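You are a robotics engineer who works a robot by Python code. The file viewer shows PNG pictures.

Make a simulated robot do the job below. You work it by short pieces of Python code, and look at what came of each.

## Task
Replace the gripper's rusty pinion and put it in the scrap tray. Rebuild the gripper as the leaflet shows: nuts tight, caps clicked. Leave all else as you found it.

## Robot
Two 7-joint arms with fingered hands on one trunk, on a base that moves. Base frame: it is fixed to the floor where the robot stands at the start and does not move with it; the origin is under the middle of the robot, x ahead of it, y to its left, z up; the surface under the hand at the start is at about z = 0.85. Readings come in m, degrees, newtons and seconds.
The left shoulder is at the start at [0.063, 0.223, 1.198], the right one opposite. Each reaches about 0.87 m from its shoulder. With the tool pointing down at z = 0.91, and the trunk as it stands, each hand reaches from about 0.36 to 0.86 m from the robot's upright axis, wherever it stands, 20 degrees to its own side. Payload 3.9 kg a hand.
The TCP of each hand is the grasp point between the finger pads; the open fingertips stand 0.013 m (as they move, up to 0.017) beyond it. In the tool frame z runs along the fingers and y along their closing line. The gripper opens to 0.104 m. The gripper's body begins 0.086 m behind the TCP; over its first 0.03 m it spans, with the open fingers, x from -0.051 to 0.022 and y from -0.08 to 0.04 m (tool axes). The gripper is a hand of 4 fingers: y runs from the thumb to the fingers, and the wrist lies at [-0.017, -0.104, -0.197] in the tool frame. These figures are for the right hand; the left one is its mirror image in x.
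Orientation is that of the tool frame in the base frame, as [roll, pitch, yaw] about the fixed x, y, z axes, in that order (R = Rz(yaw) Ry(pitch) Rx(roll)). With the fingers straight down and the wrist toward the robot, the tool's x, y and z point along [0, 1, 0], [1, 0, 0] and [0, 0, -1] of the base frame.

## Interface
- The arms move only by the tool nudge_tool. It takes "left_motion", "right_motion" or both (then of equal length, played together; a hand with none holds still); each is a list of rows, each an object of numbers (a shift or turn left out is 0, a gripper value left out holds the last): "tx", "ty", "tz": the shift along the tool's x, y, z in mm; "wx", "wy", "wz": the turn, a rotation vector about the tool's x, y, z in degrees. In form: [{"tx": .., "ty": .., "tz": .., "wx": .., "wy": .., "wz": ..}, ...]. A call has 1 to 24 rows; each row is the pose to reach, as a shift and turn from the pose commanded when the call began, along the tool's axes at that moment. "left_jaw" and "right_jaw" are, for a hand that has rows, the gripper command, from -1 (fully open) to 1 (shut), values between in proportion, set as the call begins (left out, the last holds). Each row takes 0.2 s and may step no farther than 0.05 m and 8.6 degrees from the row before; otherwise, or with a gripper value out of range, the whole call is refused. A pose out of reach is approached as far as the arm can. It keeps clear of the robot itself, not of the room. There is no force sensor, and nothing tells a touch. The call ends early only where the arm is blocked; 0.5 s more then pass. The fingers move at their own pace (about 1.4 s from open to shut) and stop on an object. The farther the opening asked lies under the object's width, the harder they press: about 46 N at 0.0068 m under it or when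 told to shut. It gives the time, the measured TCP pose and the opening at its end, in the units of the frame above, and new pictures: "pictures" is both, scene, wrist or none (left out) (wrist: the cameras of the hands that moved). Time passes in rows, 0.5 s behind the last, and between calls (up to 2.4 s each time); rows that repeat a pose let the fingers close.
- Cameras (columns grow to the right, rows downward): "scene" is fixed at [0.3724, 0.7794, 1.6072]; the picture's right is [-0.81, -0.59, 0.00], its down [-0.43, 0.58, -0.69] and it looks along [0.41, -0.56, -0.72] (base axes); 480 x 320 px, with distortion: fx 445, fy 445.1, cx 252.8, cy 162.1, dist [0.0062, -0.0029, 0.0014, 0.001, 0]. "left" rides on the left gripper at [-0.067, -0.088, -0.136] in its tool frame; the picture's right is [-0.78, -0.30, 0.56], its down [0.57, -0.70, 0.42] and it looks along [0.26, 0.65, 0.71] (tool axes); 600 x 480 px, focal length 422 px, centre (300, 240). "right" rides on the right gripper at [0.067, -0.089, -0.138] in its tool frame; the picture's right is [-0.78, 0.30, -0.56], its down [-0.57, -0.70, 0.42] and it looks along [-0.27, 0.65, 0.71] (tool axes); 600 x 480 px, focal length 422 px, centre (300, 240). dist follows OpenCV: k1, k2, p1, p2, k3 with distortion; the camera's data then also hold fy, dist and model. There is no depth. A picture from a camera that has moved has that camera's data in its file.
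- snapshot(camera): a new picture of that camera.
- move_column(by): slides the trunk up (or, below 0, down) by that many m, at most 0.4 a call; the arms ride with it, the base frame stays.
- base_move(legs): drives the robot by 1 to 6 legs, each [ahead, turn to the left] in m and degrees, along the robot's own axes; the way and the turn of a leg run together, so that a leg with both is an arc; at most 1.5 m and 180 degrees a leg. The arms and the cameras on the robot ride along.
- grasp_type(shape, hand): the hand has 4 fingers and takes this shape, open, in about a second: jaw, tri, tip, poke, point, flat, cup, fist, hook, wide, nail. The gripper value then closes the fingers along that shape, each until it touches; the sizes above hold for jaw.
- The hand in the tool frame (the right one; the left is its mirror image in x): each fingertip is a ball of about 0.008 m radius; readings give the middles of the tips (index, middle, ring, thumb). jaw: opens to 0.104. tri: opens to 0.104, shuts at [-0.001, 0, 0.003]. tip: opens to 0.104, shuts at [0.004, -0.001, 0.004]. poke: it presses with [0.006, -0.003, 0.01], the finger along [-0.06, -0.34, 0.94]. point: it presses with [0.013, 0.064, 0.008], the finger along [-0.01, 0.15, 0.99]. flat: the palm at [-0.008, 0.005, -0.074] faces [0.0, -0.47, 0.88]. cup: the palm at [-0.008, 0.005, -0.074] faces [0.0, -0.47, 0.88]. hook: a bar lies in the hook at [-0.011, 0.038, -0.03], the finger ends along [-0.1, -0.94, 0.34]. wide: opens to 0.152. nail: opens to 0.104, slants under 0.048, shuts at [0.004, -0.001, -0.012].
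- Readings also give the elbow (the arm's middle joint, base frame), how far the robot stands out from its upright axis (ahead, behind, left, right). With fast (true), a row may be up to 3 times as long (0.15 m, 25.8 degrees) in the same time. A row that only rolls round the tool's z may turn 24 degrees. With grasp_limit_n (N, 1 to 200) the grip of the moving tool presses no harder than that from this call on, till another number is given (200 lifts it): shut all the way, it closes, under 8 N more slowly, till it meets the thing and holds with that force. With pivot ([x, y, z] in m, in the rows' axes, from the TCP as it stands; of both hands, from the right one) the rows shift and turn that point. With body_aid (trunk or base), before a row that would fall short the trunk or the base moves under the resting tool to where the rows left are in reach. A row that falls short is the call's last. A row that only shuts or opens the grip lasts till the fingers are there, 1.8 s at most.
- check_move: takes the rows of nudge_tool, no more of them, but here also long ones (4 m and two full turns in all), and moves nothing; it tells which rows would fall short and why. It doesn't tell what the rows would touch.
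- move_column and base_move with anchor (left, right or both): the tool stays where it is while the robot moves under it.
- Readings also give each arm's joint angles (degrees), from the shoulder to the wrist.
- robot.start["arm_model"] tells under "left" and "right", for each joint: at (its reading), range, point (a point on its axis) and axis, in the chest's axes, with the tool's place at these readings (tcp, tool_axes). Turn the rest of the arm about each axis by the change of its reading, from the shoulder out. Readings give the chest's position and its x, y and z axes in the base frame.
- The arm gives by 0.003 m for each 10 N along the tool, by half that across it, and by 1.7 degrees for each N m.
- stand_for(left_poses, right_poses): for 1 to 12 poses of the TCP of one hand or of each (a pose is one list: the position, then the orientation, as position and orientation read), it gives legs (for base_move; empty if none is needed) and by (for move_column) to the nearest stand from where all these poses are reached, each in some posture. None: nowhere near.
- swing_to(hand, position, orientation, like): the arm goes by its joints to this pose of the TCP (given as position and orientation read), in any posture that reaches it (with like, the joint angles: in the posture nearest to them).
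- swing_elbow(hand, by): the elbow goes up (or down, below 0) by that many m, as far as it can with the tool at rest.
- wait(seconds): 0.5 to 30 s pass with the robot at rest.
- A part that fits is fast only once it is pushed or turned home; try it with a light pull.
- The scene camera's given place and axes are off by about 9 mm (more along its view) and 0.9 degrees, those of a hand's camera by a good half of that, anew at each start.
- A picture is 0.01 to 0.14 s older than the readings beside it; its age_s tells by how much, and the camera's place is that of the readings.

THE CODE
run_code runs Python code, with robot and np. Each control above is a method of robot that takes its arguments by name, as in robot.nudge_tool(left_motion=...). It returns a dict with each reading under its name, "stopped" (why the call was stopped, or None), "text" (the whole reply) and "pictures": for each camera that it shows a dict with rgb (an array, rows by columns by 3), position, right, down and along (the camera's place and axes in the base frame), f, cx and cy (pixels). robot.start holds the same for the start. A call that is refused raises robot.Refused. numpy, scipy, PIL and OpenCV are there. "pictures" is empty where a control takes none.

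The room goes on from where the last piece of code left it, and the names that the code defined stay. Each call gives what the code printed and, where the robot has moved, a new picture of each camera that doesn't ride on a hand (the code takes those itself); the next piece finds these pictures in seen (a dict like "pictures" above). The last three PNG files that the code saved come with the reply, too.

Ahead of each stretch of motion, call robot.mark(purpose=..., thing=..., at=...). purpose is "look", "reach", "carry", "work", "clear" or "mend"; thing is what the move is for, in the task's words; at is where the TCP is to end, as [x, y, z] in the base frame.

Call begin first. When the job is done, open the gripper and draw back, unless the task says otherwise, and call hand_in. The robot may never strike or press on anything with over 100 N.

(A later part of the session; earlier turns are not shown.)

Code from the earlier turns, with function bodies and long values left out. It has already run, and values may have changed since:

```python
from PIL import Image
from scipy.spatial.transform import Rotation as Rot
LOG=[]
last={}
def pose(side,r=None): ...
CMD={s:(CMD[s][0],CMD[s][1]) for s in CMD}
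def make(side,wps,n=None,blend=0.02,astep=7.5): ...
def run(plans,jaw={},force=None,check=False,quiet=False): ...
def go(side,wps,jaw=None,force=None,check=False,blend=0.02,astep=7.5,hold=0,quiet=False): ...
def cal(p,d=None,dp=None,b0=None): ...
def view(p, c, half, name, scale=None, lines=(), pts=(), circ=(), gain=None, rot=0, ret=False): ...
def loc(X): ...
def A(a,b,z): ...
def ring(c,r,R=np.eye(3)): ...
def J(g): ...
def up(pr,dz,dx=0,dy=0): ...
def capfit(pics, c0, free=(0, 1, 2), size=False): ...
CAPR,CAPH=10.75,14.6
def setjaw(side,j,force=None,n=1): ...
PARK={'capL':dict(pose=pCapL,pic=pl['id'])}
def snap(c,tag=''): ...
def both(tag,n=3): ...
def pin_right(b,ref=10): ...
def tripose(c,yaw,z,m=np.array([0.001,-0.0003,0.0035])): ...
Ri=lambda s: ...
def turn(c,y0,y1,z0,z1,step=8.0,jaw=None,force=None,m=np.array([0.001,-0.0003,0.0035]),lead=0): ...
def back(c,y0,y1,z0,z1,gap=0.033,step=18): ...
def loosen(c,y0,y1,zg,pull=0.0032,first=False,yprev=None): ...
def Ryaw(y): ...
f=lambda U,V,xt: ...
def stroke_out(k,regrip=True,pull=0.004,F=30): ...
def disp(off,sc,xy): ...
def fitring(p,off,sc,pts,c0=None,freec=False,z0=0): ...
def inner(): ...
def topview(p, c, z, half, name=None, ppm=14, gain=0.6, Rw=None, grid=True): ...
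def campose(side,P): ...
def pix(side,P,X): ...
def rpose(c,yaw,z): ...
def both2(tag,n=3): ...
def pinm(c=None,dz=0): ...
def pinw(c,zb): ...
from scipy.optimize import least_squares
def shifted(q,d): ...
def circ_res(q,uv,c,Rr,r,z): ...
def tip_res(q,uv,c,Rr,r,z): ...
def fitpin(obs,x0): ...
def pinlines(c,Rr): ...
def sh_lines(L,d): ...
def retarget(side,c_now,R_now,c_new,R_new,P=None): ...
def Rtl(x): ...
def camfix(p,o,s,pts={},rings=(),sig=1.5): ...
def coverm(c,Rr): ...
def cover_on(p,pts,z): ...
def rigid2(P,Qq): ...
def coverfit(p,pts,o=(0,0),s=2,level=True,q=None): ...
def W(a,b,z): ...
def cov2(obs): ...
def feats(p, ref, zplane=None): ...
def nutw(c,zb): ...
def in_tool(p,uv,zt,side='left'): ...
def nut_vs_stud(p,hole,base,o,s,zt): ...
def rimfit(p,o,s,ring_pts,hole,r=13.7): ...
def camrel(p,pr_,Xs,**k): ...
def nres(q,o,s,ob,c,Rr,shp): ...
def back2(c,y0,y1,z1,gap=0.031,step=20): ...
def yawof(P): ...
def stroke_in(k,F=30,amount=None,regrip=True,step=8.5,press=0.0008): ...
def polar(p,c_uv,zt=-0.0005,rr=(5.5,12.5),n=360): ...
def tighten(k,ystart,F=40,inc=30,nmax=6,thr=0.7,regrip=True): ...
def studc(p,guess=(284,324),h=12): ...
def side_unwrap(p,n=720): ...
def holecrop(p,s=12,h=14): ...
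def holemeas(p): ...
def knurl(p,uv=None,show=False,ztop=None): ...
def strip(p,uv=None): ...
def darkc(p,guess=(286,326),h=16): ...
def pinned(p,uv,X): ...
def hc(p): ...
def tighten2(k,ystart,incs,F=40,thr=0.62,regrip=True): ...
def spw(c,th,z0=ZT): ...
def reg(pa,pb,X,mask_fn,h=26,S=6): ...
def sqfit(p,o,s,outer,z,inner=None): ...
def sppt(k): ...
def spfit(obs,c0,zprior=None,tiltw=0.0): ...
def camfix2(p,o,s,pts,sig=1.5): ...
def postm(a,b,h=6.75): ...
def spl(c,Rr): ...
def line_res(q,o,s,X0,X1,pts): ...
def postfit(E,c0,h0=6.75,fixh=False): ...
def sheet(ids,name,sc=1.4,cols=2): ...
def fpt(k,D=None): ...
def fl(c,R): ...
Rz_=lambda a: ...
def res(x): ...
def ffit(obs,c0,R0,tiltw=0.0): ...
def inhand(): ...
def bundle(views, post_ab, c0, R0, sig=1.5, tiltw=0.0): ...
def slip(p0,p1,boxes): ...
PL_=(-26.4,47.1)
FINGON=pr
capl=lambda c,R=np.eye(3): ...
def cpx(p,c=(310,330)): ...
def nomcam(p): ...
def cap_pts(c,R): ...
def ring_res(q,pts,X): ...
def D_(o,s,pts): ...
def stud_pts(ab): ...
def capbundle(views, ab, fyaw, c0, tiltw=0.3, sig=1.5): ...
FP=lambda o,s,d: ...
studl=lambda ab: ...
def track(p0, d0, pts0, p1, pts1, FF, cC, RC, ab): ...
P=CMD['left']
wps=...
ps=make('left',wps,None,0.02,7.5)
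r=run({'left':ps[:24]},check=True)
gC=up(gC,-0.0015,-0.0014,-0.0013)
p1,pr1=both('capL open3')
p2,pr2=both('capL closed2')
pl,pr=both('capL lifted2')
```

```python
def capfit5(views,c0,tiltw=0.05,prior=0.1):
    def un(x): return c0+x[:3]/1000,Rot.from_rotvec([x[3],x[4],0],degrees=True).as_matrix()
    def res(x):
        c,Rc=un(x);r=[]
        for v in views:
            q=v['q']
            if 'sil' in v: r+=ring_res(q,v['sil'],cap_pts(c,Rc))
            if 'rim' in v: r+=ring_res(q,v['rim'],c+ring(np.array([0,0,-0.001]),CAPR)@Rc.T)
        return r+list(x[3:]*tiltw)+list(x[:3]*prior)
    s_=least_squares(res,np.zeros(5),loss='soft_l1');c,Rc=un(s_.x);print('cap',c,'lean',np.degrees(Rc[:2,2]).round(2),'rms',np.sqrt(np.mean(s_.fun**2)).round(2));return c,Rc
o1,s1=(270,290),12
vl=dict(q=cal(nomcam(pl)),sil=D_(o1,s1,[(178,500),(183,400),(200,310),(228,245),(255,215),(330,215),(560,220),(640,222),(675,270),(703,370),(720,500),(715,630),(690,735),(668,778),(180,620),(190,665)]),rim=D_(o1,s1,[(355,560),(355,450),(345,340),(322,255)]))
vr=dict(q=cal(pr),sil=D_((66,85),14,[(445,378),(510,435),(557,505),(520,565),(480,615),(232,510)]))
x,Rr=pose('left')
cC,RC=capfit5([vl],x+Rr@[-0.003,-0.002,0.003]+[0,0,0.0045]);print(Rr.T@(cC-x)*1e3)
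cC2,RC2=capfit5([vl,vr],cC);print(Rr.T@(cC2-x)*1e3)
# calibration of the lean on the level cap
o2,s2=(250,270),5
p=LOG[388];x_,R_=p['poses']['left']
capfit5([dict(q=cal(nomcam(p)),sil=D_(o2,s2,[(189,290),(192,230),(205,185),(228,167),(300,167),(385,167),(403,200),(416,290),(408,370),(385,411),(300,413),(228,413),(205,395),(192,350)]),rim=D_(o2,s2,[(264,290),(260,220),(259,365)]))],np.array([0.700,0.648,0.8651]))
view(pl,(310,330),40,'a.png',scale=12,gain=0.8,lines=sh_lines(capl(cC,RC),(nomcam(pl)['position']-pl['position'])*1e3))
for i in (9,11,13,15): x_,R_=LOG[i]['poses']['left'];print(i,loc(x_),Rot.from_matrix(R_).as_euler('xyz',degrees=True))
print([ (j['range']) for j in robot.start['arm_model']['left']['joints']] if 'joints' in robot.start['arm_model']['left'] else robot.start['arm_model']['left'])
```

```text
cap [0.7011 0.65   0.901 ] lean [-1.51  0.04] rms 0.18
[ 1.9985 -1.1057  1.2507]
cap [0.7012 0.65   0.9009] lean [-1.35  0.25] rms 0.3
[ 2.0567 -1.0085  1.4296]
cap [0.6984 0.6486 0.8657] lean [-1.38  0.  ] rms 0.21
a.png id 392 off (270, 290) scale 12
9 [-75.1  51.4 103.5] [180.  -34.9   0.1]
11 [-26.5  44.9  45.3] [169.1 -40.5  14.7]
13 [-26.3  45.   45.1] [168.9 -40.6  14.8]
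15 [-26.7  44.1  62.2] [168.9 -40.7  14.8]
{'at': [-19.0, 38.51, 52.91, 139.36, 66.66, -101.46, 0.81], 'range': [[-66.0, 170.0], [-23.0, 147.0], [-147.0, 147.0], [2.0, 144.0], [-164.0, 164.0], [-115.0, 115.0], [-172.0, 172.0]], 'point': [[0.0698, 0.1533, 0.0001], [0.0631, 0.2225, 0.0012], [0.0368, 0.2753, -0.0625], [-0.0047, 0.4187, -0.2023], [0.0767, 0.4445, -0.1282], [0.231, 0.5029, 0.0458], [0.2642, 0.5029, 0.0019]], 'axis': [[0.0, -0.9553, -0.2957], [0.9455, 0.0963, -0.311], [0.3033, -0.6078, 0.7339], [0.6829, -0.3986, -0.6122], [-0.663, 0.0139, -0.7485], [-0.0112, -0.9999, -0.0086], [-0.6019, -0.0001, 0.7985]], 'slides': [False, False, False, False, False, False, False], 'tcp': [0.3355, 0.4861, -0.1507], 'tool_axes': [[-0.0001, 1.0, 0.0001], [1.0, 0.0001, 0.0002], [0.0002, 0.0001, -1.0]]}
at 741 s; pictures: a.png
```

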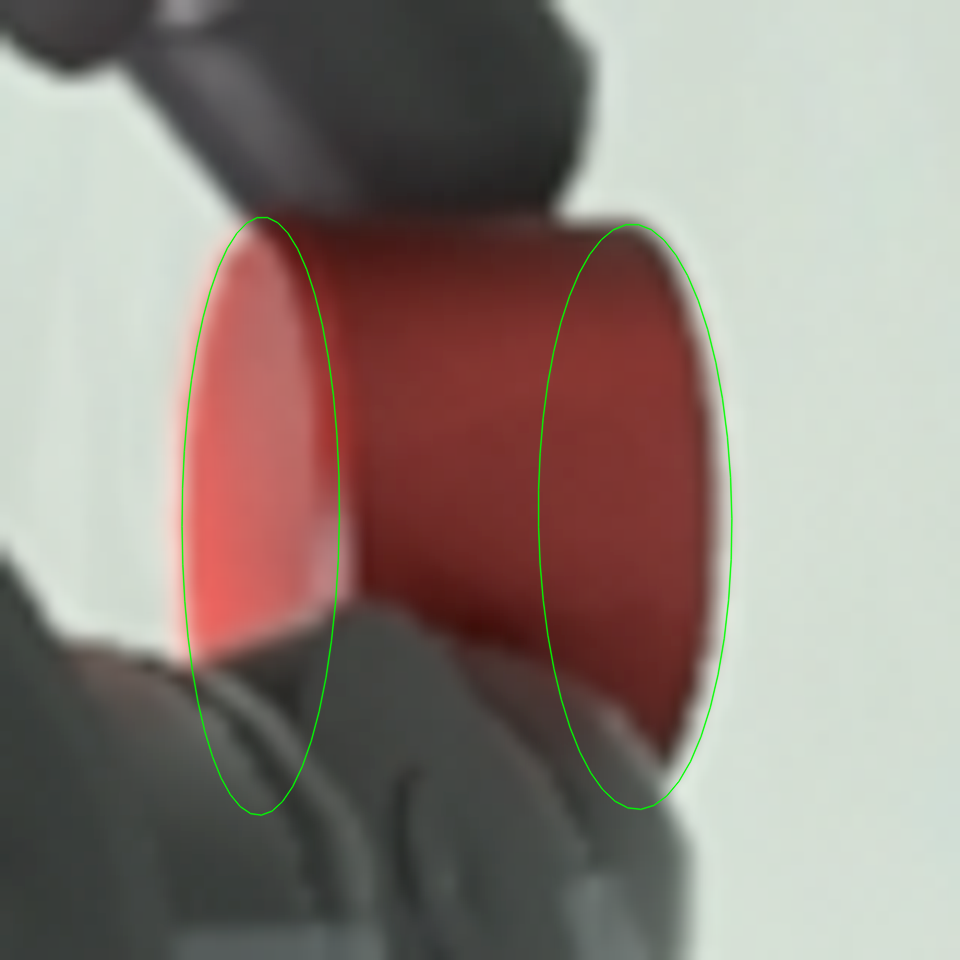

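```python
off=cC-x
Hc=(A(*PL_,44+14.6+1.5)-off+[0.0005,-0.0008,-0.0005],gC[1]);print(Hc[0],loc(Hc[0]))
wps=[([0.69,0.63,0.975],gC[1],0.022,0.03),([0.672,0.54,1.022],gC[1],0.032,0.03),(Hc[0]+[-0.008,0.006,0.016],gC[1],0.028,0.012),(Hc[0],gC[1],0.008)]
r=go('left',wps,check=True)
assert 'every row is in reach' in r['text']
robot.mark(purpose='carry',thing='cap',at=Hc[0].tolist())
go('left',wps)
p0=pl
pl,pr=both('capL hover');print(last['left_fingertips']);print(slip(p0,pl,[(297,322,8)]))
view(pl,(355,335),80,'a.png',scale=7,gain=0.8)
view(pr,(162,145),45,'b.png',scale=12,gain=0.7)
view(FINGON,(162,145),45,'c.png',scale=12,gain=0.7)
```

```text
[0.6834 0.4623 1.0001] [-28.   44.8  59.4]
[12] every row is in reach
left fingertips at the last pose, as now bent (base frame): [[0.681, 0.451, 0.993], [0.652, 0.469, 1.049], [0.661, 0.476, 1.067], [0.683, 0.482, 0.996]]
t 744.2 left [0.6811, 0.463, 1.0008] [168.5, -40.6, 15.1] gap 0.0123 err mm [-2.3  0.7  0.7] deg [-0.2  0.1  0.1] q [-57, 120, 44, 122, 162, -9, -113]
observer shift [0.8072 1.2296] 0.9770166707912152
[[-0.0082, 0.0105, 0.0042], [0.011, -0.0024, -0.0564], [0.0298, -0.0051, -0.0645], [0.0009, -0.0193, 0.0025]]
[(1, 10, 0.51)]
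a.png id 394 off (275, 255) scale 7
b.png id 395 off (117, 100) scale 12
c.png id 365 off (117, 100) scale 12
at 744 s; pictures: scene, a.png, b.png, c.png
```

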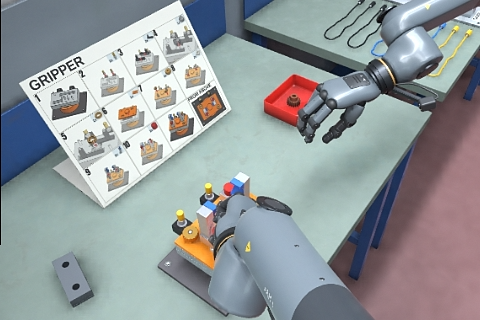

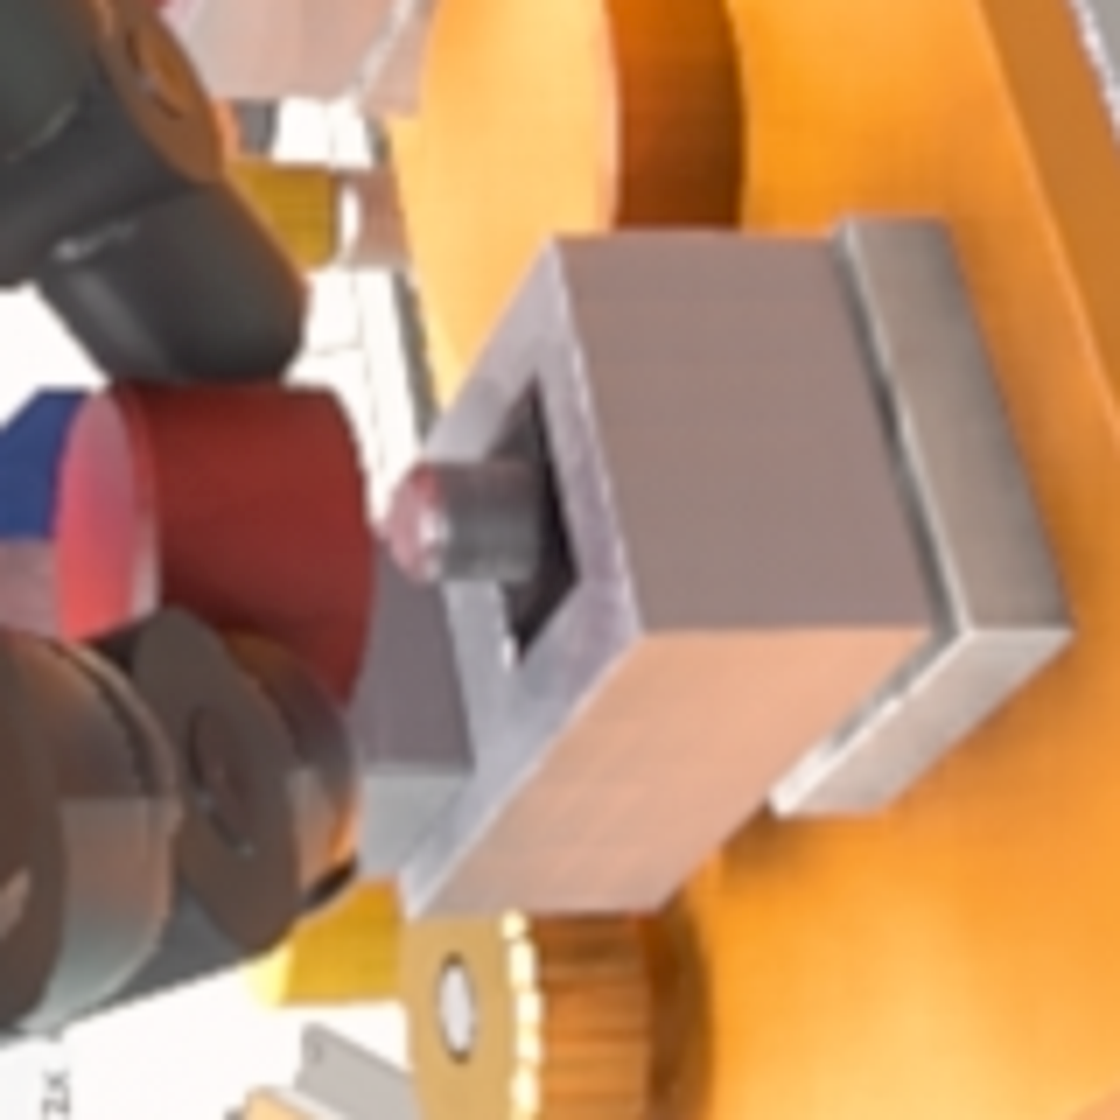

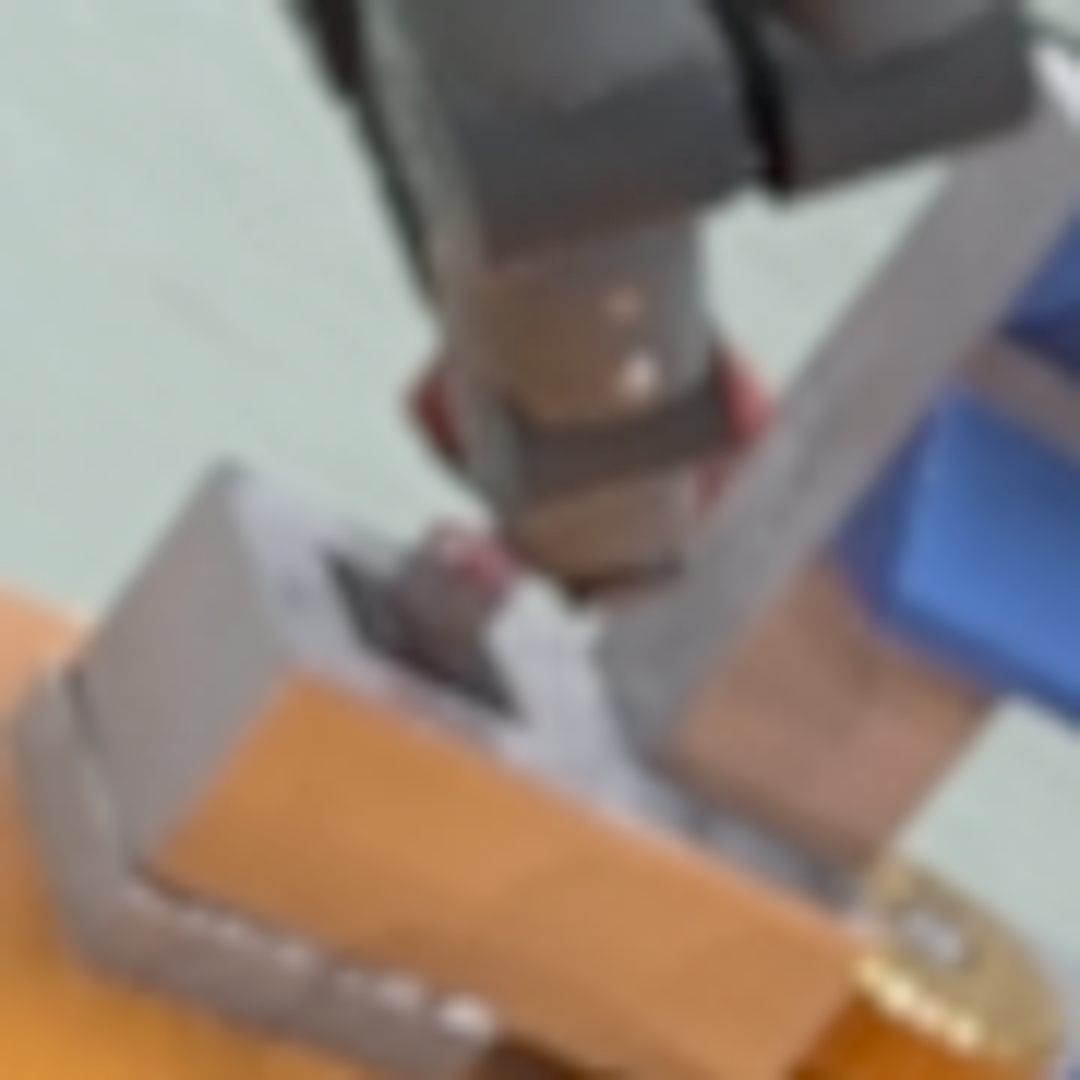

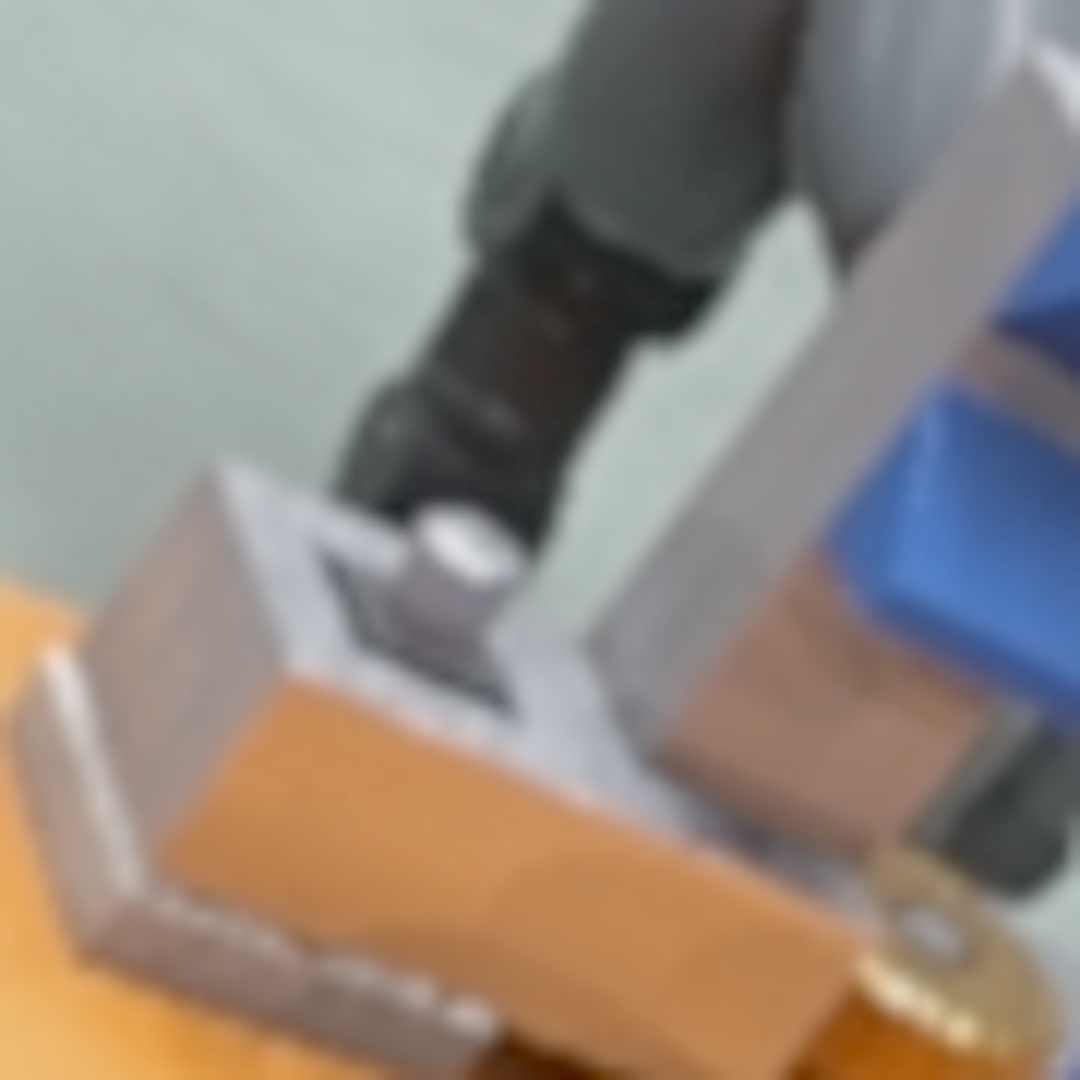

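```python
o1,s1=(275,255),7;o3,s3=(117,100),12
vl=dict(p=pl,cam=0,fing=FP(o1,s1,{'f2':(642,634),'f1':(553,237),'f3':(411,918),'g2':(935,625),'g1':(838,238),'g3':(660,912),'h1':(538,372),'h2':(580,582),'h3':(520,662),'s2':(473,768)}),
   sil=D_(o1,s1,[(57,550),(60,480),(72,430),(92,395),(112,381),(200,382),(280,387),(330,391),(352,430),(368,490),(374,560),(368,640),(355,690),(59,615)]),
   rim=D_(o1,s1,[(160,580),(158,510),(150,440),(137,400)]),stud=D_(o1,s1,[(430,463),(490,461),(430,582),(490,583),(450,462),(460,582)]))
vr=dict(p=pr,cam=1,fing=FP(o3,s3,{'f2':(225,458),'f1':(292,675),'g1':(150,865),'g2':(72,685),'h2':(320,545),'h4':(528,722),'s2':(590,655),'f4':(868,935)}),
   sil=D_(o3,s3,[(408,402),(435,368),(435,445),(465,480),(722,335),(755,380),(772,410),(740,460),(715,500)]))
vs=dict(p=FINGON,cam=1,top=np.array(disp(o3,s3,(473,540))))
cC,RC,FF,D=capbundle([vl,vr,vs],PL_,0,A(*PL_,58.6))
view(pl,(355,335),80,'a.png',scale=7,gain=0.8,lines=sh_lines(fl(*FF)+capl(cC,RC)+studl(PL_),D[0]))
view(pr,(162,145),45,'b.png',scale=12,gain=0.7,lines=sh_lines(fl(*FF)+capl(cC,RC)+studl(PL_),D[1]))
print(last['left_elbow'],last['left_joint angles'])
P=CMD['left'];go('left',[(up(P,-0.022)[0],P[1],0.004)],check=True)
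Image.fromarray(seen['scene']['rgb']).resize((1440,960),Image.BICUBIC).save('c.png')
```

```text
cap top [-24.7  48.4  57.3] bottom [-24.4  48.2  42.7] off [2.  1.1] lean [-1.34  0.57] finger [ 0.15 -0.16  0.27  0.6   1.91 -0.09] cams [[-0.2, 0.1, -2.2], [-0.7, -1.6, -0.8]] rms 0.55
a.png id 394 off (275, 255) scale 7
b.png id 395 off (117, 100) scale 12
[0.2841, 0.6932, 1.3338] [-57.3, 119.5, 44.3, 122.0, 162.3, -8.9, -112.7]
[7] left hand would fall short: row 7 (row 7: joint 1, 5 at its end (1 is at the shoulder); short by 0.004 m and 1.0 degrees; another posture of the arm reaches the last pose; with body_aid the robot looks for a place from which the rows are in reach)
left fingertips at the last pose, as now bent (base frame): [[0.681, 0.451, 0.972], [0.652, 0.469, 1.027], [0.661, 0.476, 1.045], [0.683, 0.482, 0.974]]
at 744 s; pictures: scene, a.png, b.png, c.png
```

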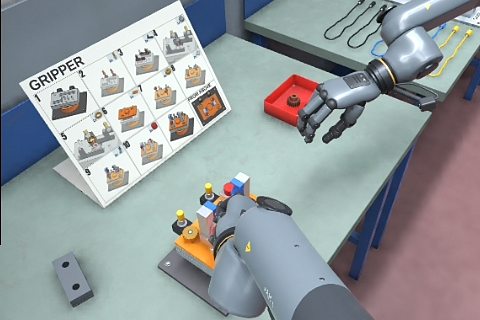

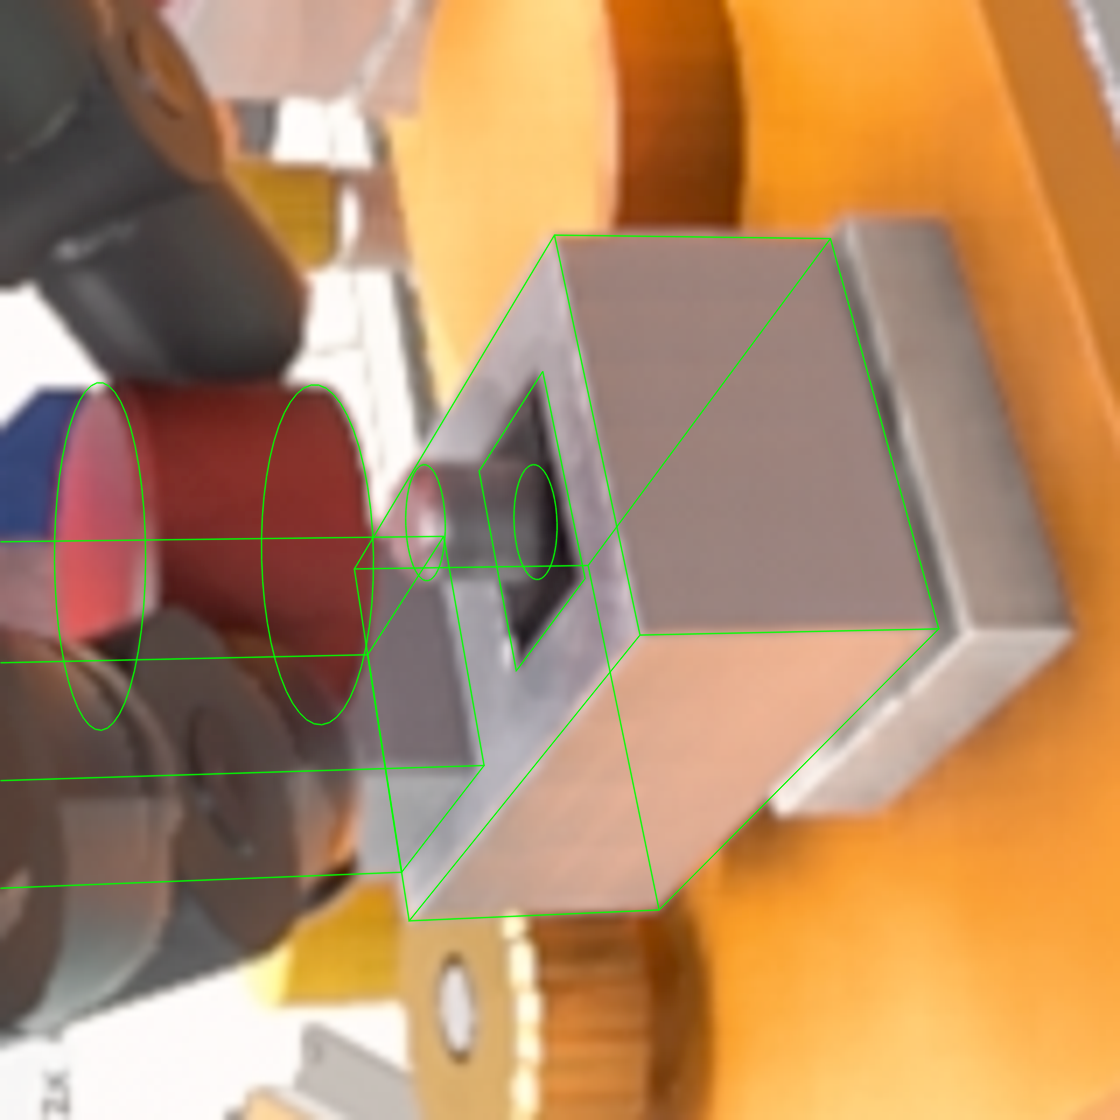

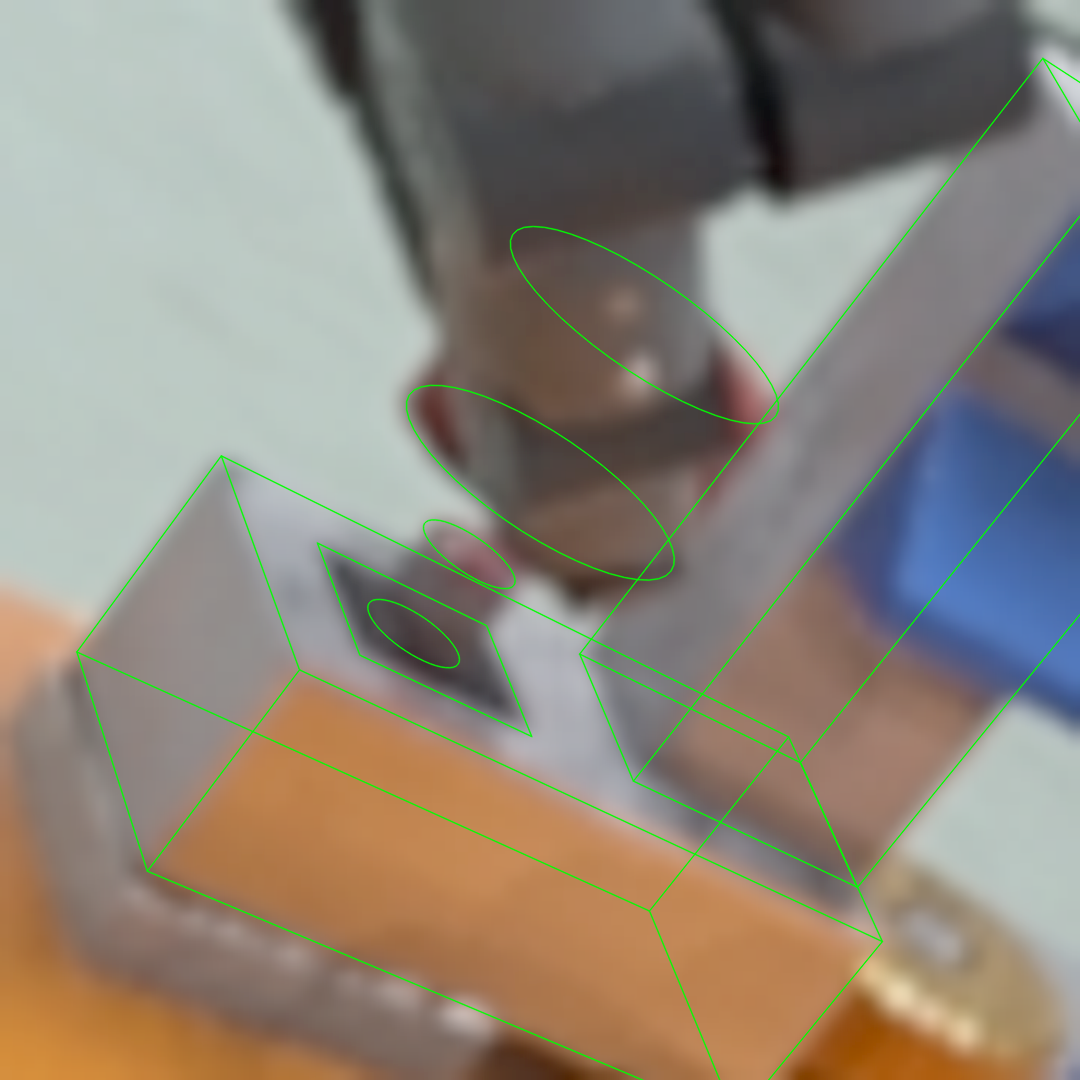

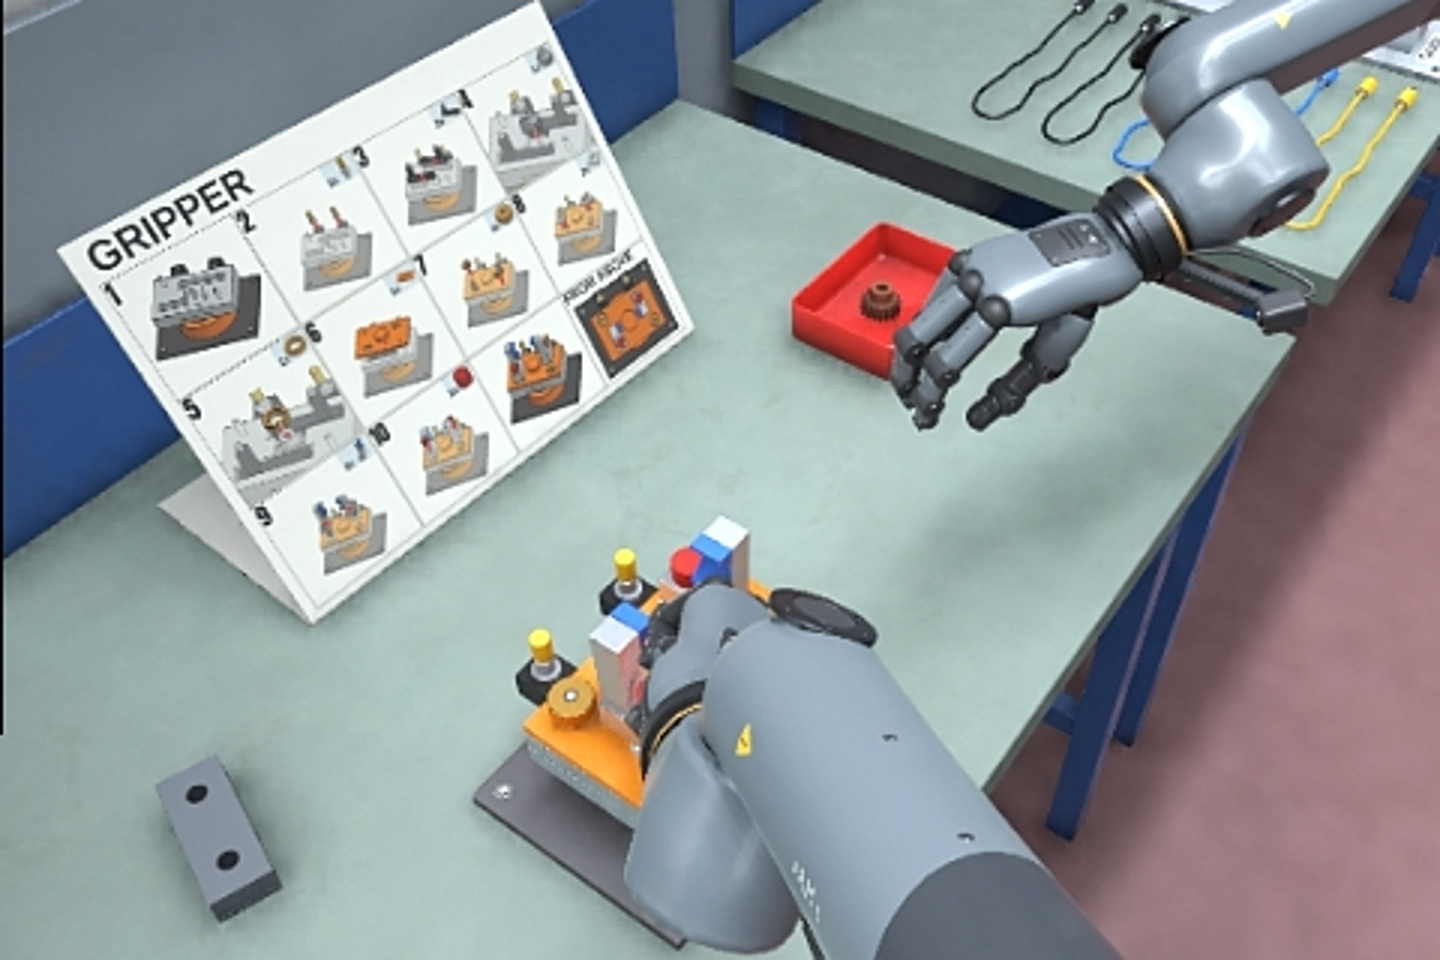

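```python
print([k for k in last.keys()])
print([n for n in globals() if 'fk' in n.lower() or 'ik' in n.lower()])
AM=robot.start['arm_model']['left']
def fkL(q):
    R=np.eye(3);t=np.zeros(3);pts=[]
    for a0,p,ax,qq in zip(AM['at'],AM['point'],AM['axis'],q):
        p=np.array(p);Rj=Rot.from_rotvec(np.array(ax)*np.radians(qq-a0)).as_matrix()
        pts.append(R@p+t);t=R@(p-Rj@p)+t;R=R@Rj
    return R@np.array(AM['tcp'])+t,R@np.array(AM['tool_axes']).T,pts
print({k:last[k] for k in last if 'chest' in k})
```

```text
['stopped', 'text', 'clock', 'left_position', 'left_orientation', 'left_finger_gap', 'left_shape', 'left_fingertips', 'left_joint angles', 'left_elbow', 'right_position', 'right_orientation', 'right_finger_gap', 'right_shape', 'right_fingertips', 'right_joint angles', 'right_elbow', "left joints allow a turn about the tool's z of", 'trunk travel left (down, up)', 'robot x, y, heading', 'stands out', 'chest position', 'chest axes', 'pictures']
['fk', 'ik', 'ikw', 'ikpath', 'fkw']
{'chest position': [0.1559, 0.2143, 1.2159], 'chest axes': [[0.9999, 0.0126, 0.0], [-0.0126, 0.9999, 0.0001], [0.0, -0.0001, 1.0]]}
at 744 s; pictures: none, as the robot has not moved
```

```python
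Cp=np.array(last['chest position']);Ca=np.array(last['chest axes']).T
q0=np.array(last['left_joint angles']);x,Rr=pose('left')
def fkW(q): p,R,pts=fkL(q);return Cp+Ca@p,Ca@R,[Cp+Ca@a for a in pts]
p_,R_,pts=fkW(q0);print(p_-x,Rot.from_matrix(R_@Rr.T).as_rotvec(degrees=True),pts[3],last['left_elbow']);dp0=x-p_
def ikq1(P,q1,qi):
    def res(v):
        p,R,_=fkW(np.r_[q1,v]);return np.r_[(p+dp0-P[0])*1000,Rot.from_matrix(R@P[1].T).as_rotvec(degrees=True)*5]
    s=least_squares(res,qi[1:]);q=np.r_[q1,s.x];return q,np.abs(s.fun).max()
for dy in (0,-10,10):
    Pp=retarget('left',cC,np.eye(3),A(*PL_,40),Rz_(dy),P=(x,Rr))
    print('yaw',dy);qi=q0.copy()
    for q1 in range(-60,90,10):
        q,e=ikq1(Pp,q1,qi)
        if e<0.5: qi=q
        print('  ',q.round(0),round(e,2),fkW(q)[2][3].round(3))
print(last["left joints allow a turn about the tool's z of"],last['trunk travel left (down, up)'])
```

```text
[ 0.0009  0.0003 -0.0009] [-0.0136  0.0039  0.0078] [0.2829 0.6938 1.3324] [0.2841, 0.6932, 1.3338]
yaw 0
   [ -60.  123.   44.  117.  184.  -11. -135.] 0.0 [0.298 0.688 1.336]
   [ -50.  129.   31.  113.  210.  -16. -157.] 0.0 [0.312 0.672 1.356]
   [ -40.  157.    2.  108.  259.  -41. -188.] 0.52 [0.374 0.57  1.42 ]
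   [ -30.  134.    9.  116.  226.  -20. -168.] 19.22 [0.303 0.652 1.393]
   [-20. 101.   1. 136.  96.  -9. -61.] 20.66 [0.229 0.724 1.264]
   [-10.  72.  -2. 133.  80. -34. -62.] 5.38 [0.216 0.713 1.123]
   [  0.  94. -17. 133.  88. -15. -57.] 0.0 [0.248 0.727 1.227]
   [ 10. 100. -29. 134.  91.  -9. -56.] 0.0 [0.257 0.724 1.256]
   [ 20. 102. -40. 134.  92.  -7. -56.] 0.0 [0.263 0.722 1.269]
   [ 30. 104. -51. 135.  92.  -5. -57.] 0.0 [0.267 0.72  1.278]
   [ 40. 104. -62. 135.  93.  -4. -57.] 0.0 [0.269 0.718 1.285]
   [ 50. 105. -73. 135.  93.  -3. -57.] 0.0 [0.272 0.717 1.29 ]
   [ 60. 105. -83. 135.  93.  -2. -57.] 0.0 [0.274 0.716 1.294]
   [ 70. 105. -94. 135.  94.  -2. -59.] 0.0 [0.276 0.714 1.299]
   [  80.  105. -104.  135.   99.   -1.  -63.] 0.0 [0.278 0.713 1.304]
yaw -10
   [ -60.  126.   42.  109.  192.  -25. -147.] 0.0 [0.312 0.68  1.341]
   [ -50.  134.   27.  106.  211.  -30. -161.] 0.0 [0.33  0.657 1.365]
   [ -40.  154.    5.  105.  243.  -44. -180.] 8.05 [0.367 0.584 1.416]
   [ -30.  131.   11.  115.  208.  -27. -157.] 23.41 [0.296 0.662 1.383]
   [-20.  97.   8. 130. 131. -22. -99.] 29.13 [0.224 0.726 1.25 ]
   [-10.  74.   2. 129. 103. -39. -84.] 13.56 [0.218 0.717 1.136]
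   [  0.  86.  -9. 126. 115. -31. -88.] 0.0 [0.249 0.726 1.191]
   [ 10.  95. -21. 125. 129. -25. -97.] 0.0 [0.262 0.726 1.238]
   [  20.   99.  -32.  125.  137.  -23. -103.] 0.0 [0.27  0.723 1.257]
   [  30.  101.  -42.  125.  143.  -22. -107.] 0.0 [0.275 0.72  1.27 ]
   [  40.  102.  -53.  124.  147.  -21. -111.] 0.0 [0.279 0.718 1.279]
   [  50.  102.  -64.  124.  150.  -21. -114.] 0.0 [0.283 0.716 1.286]
   [  60.  103.  -74.  124.  153.  -21. -117.] 0.0 [0.286 0.715 1.292]
   [  70.  103.  -85.  123.  156.  -21. -120.] 0.0 [0.289 0.713 1.299]
   [  80.  102.  -96.  123.  160.  -21. -123.] 0.0 [0.293 0.71  1.305]
yaw 10
   [ -60.  123.   43.  118.  207.   -0. -153.] 1.95 [0.3   0.686 1.336]
   [ -50.  125.   35.  126.  171.    6. -113.] 0.0 [0.301 0.68  1.35 ]
   [-40. 133.  20. 131. 142.  15. -80.] 0.0 [0.315 0.657 1.378]
   [-30. 146.   6. 136. 127.  26. -58.] 11.36 [0.329 0.608 1.423]
   [-20. 124.   4. 136. 148.   8. -90.] 20.76 [0.269 0.682 1.365]
   [ -10.  116.   -5.  135.  156.    3. -104.] 24.09 [0.253 0.7   1.337]
   [   0.  112.  -16.  134.  154.    2. -105.] 22.24 [0.248 0.709 1.319]
   [  10.   96.  -34.  118.  299.    8. -267.] 0.0 [0.26  0.726 1.234]
   [  20.   99.  -49.  123.  328.    0. -295.] 0.84 [0.266 0.724 1.252]
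   [  30.  100.  -59.  123.  323.   -0. -289.] 3.58 [0.273 0.722 1.261]
   [  40.  101.  -69.  123.  317.   -0. -282.] 5.93 [0.278 0.72  1.269]
   [  50.  102.  -78.  122.  308.   -0. -272.] 7.68 [0.283 0.718 1.277]
   [  60.  102.  -87.  122.  295.   -0. -257.] 9.25 [0.287 0.716 1.284]
   [  70.  102.  -95.  121.  276.   -0. -236.] 11.02 [0.291 0.714 1.292]
   [  80.  102. -103.  121.  254.    0. -213.] 10.44 [0.295 0.711 1.301]
[160.0, -10.0] [-0.668, 0.272]
at 744 s; pictures: none, as the robot has not moved
```

```python
rng=np.array(AM['range'])
def ikmin(P,qi,w=0.02):
    def res(q):
        p,R,_=fkW(q);return np.r_[(p+dp0-P[0])*1000,Rot.from_matrix(R@P[1].T).as_rotvec(degrees=True)*5,(q-qi)*w]
    s=least_squares(res,np.clip(qi,rng[:,0]+1.01,rng[:,1]-1.01),bounds=(rng[:,0]+1,rng[:,1]-1));return s.x,np.abs(s.fun[:6]).max()
Rc=fkW(q0)[1]
for dz in (-4,-2,0,2,5,10,20,30,40,60,80):
    P_=(x+[-0.002,-0.0011,dz/1000],Rc);q,e=ikmin(P_,q0);print(dz,q.round(0),round(e,2))
P=CMD['left']
for d in ([-0.002,-0.0011,0],[-0.002,-0.0011,-0.005],[-0.002,-0.0011,-0.010],[-0.002,-0.0011,-0.015]):
    go('left',[(P[0]+d,P[1],0.002)],check=True)
```

```text
-4 [ -59.  120.   46.  122.  163.   -8. -114.] 0.0
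-2 [ -58.  119.   44.  122.  162.   -9. -113.] 0.0
0 [ -56.  119.   43.  123.  162.   -9. -112.] 0.0
2 [ -55.  119.   42.  123.  161.   -9. -111.] 0.0
5 [ -52.  119.   40.  123.  160.   -9. -110.] 0.0
10 [ -48.  119.   37.  124.  159.   -9. -108.] 0.01
20 [ -39.  119.   29.  125.  159.   -9. -106.] 0.01
30 [ -31.  120.   22.  126.  161.  -10. -106.] 0.02
40 [-51. 112.  42. 130. 125. -11. -76.] 0.05
60 [-56. 110.  50. 130. 121. -15. -71.] 0.04
80 [-56. 108.  54. 131. 120. -18. -69.] 0.03
[2] every row is in reach
left fingertips at the last pose, as now bent (base frame): [[0.679, 0.45, 0.994], [0.65, 0.468, 1.049], [0.659, 0.475, 1.067], [0.681, 0.481, 0.996]]
[3] every row is in reach
left fingertips at the last pose, as now bent (base frame): [[0.679, 0.45, 0.989], [0.65, 0.468, 1.044], [0.659, 0.474, 1.062], [0.681, 0.481, 0.991]]
[7] every row is in reach
left fingertips at the last pose, as now bent (base frame): [[0.679, 0.45, 0.984], [0.65, 0.468, 1.039], [0.659, 0.475, 1.057], [0.681, 0.481, 0.986]]
[9] every row is in reach
left fingertips at the last pose, as now bent (base frame): [[0.679, 0.45, 0.979], [0.65, 0.468, 1.034], [0.659, 0.474, 1.052], [0.681, 0.481, 0.981]]
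at 744 s; pictures: scene
```

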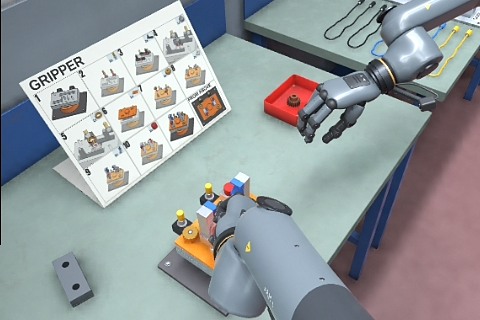

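```python
T1=up(CMD['left'],-0.0012,-0.002,-0.0011)
robot.mark(purpose='carry',thing='cap',at=up(T1,-0.013)[0].tolist())
go('left',[(T1[0],T1[1],0.002)])
p0=pl
pl,pr=both('capL near');print(last['left_fingertips'])
view(pl,(355,335),80,'a.png',scale=7,gain=0.8)
view(pr,(162,145),45,'b.png',scale=12,gain=0.7)
```

```text
t 744.8 left [0.6806, 0.4624, 0.9981] [168.5, -40.6, 15.1] gap 0.0123 err mm [-0.8  1.2 -0.8] deg [-0.2  0.1  0.1] q [-57, 120, 44, 122, 162, -9, -113]
observer shift [0.6818 1.2148] 0.9757680685506244
[[-0.0082, 0.0105, 0.0042], [0.011, -0.0024, -0.0564], [0.0298, -0.0051, -0.0645], [0.0009, -0.0193, 0.0025]]
a.png id 396 off (275, 255) scale 7
b.png id 397 off (117, 100) scale 12
at 745 s; pictures: scene, a.png, b.png
```

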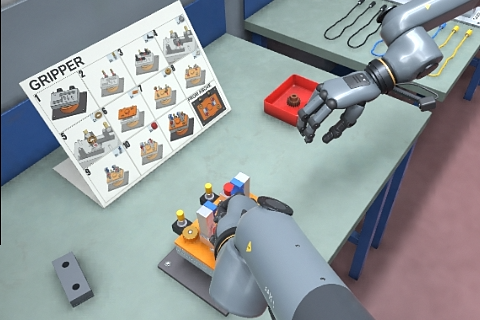

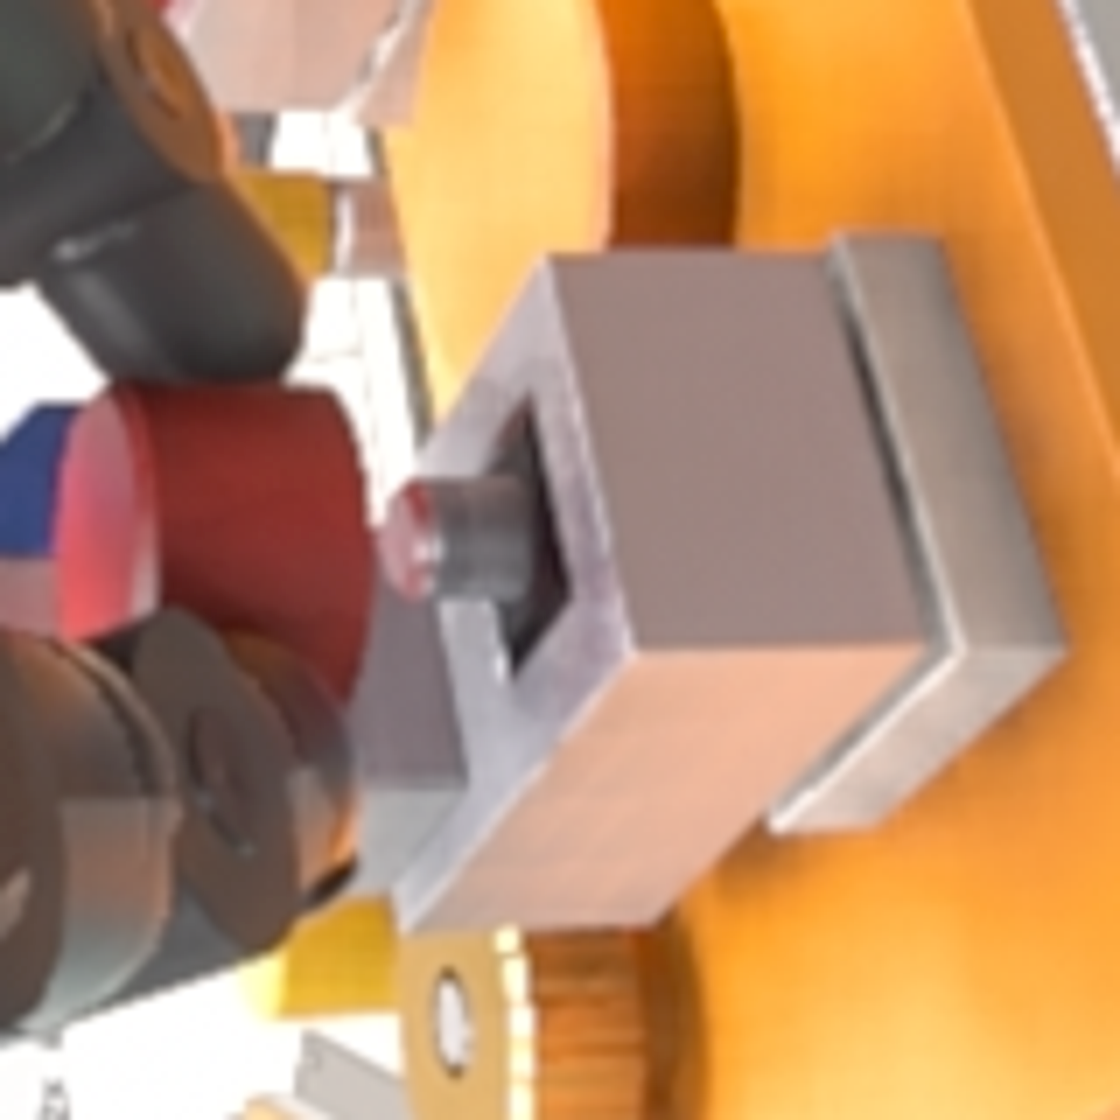

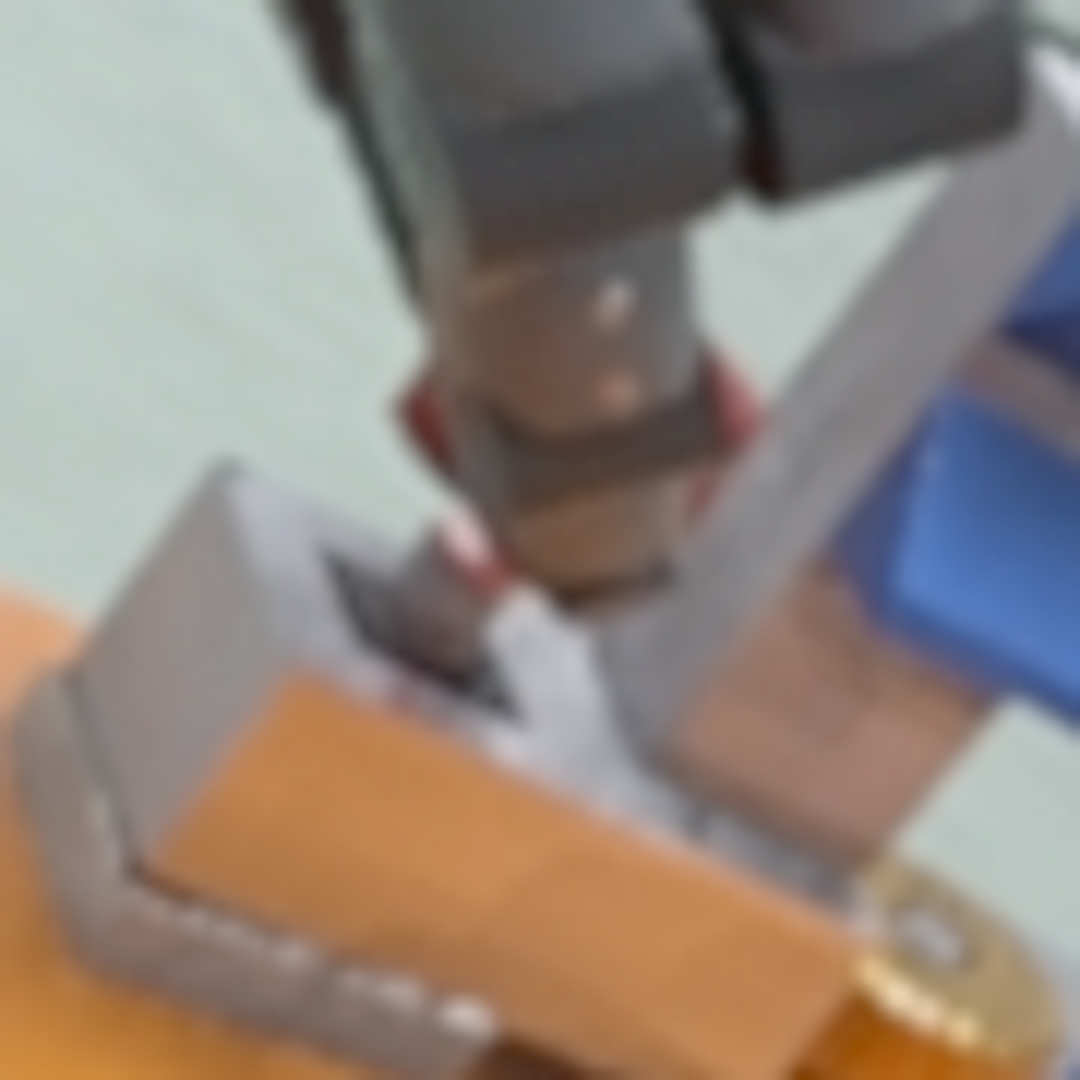

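```python
vl2=dict(vl);vl2.update(p=pl,fing=FP(o1,s1,{'f2':(633,653),'f1':(546,256),'f3':(404,934),'g2':(927,643),'g1':(830,255),'g3':(652,926),'h1':(531,392),'h2':(572,601),'h3':(513,680),'s2':(467,784)}),stud=D_(o1,s1,[(425,479),(485,478),(425,599),(485,600),(450,478),(460,599)]))
vr2=dict(vr);vr2.update(p=pr,sil=D_(o3,s3,[(393,408),(422,372),(420,450),(450,486),(710,342),(743,387),(760,418),(728,468),(703,508)]))
cC,RC,FF,D=capbundle([vl2,vr2,vs],PL_,0,A(*PL_,56.6))
view(pl,(340,335),50,'a.png',scale=10,gain=0.8,lines=sh_lines(capl(cC,RC)+studl(PL_),D[0]))
view(pr,(162,145),45,'b.png',scale=12,gain=0.7,lines=sh_lines(capl(cC,RC)+studl(PL_),D[1]))
# the same measure on the removal pictures, where the cap had just been pulled straight off
view(LOG[15],(340,335),50,'c.png',scale=10,gain=0.8)
```

```text
cap top [-25.7  47.5  56.8] bottom [-25.3  47.4  42.2] off [1.1 0.3] lean [-1.45  0.49] finger [ 0.26 -0.06  0.22  0.61  1.69 -0.26] cams [[-0.0, -0.2, -1.5], [-0.8, -1.6, -0.7]] rms 0.54
a.png id 396 off (290, 285) scale 10
b.png id 397 off (117, 100) scale 12
c.png id 15 off (290, 285) scale 10
at 745 s; pictures: a.png, b.png, c.png
```

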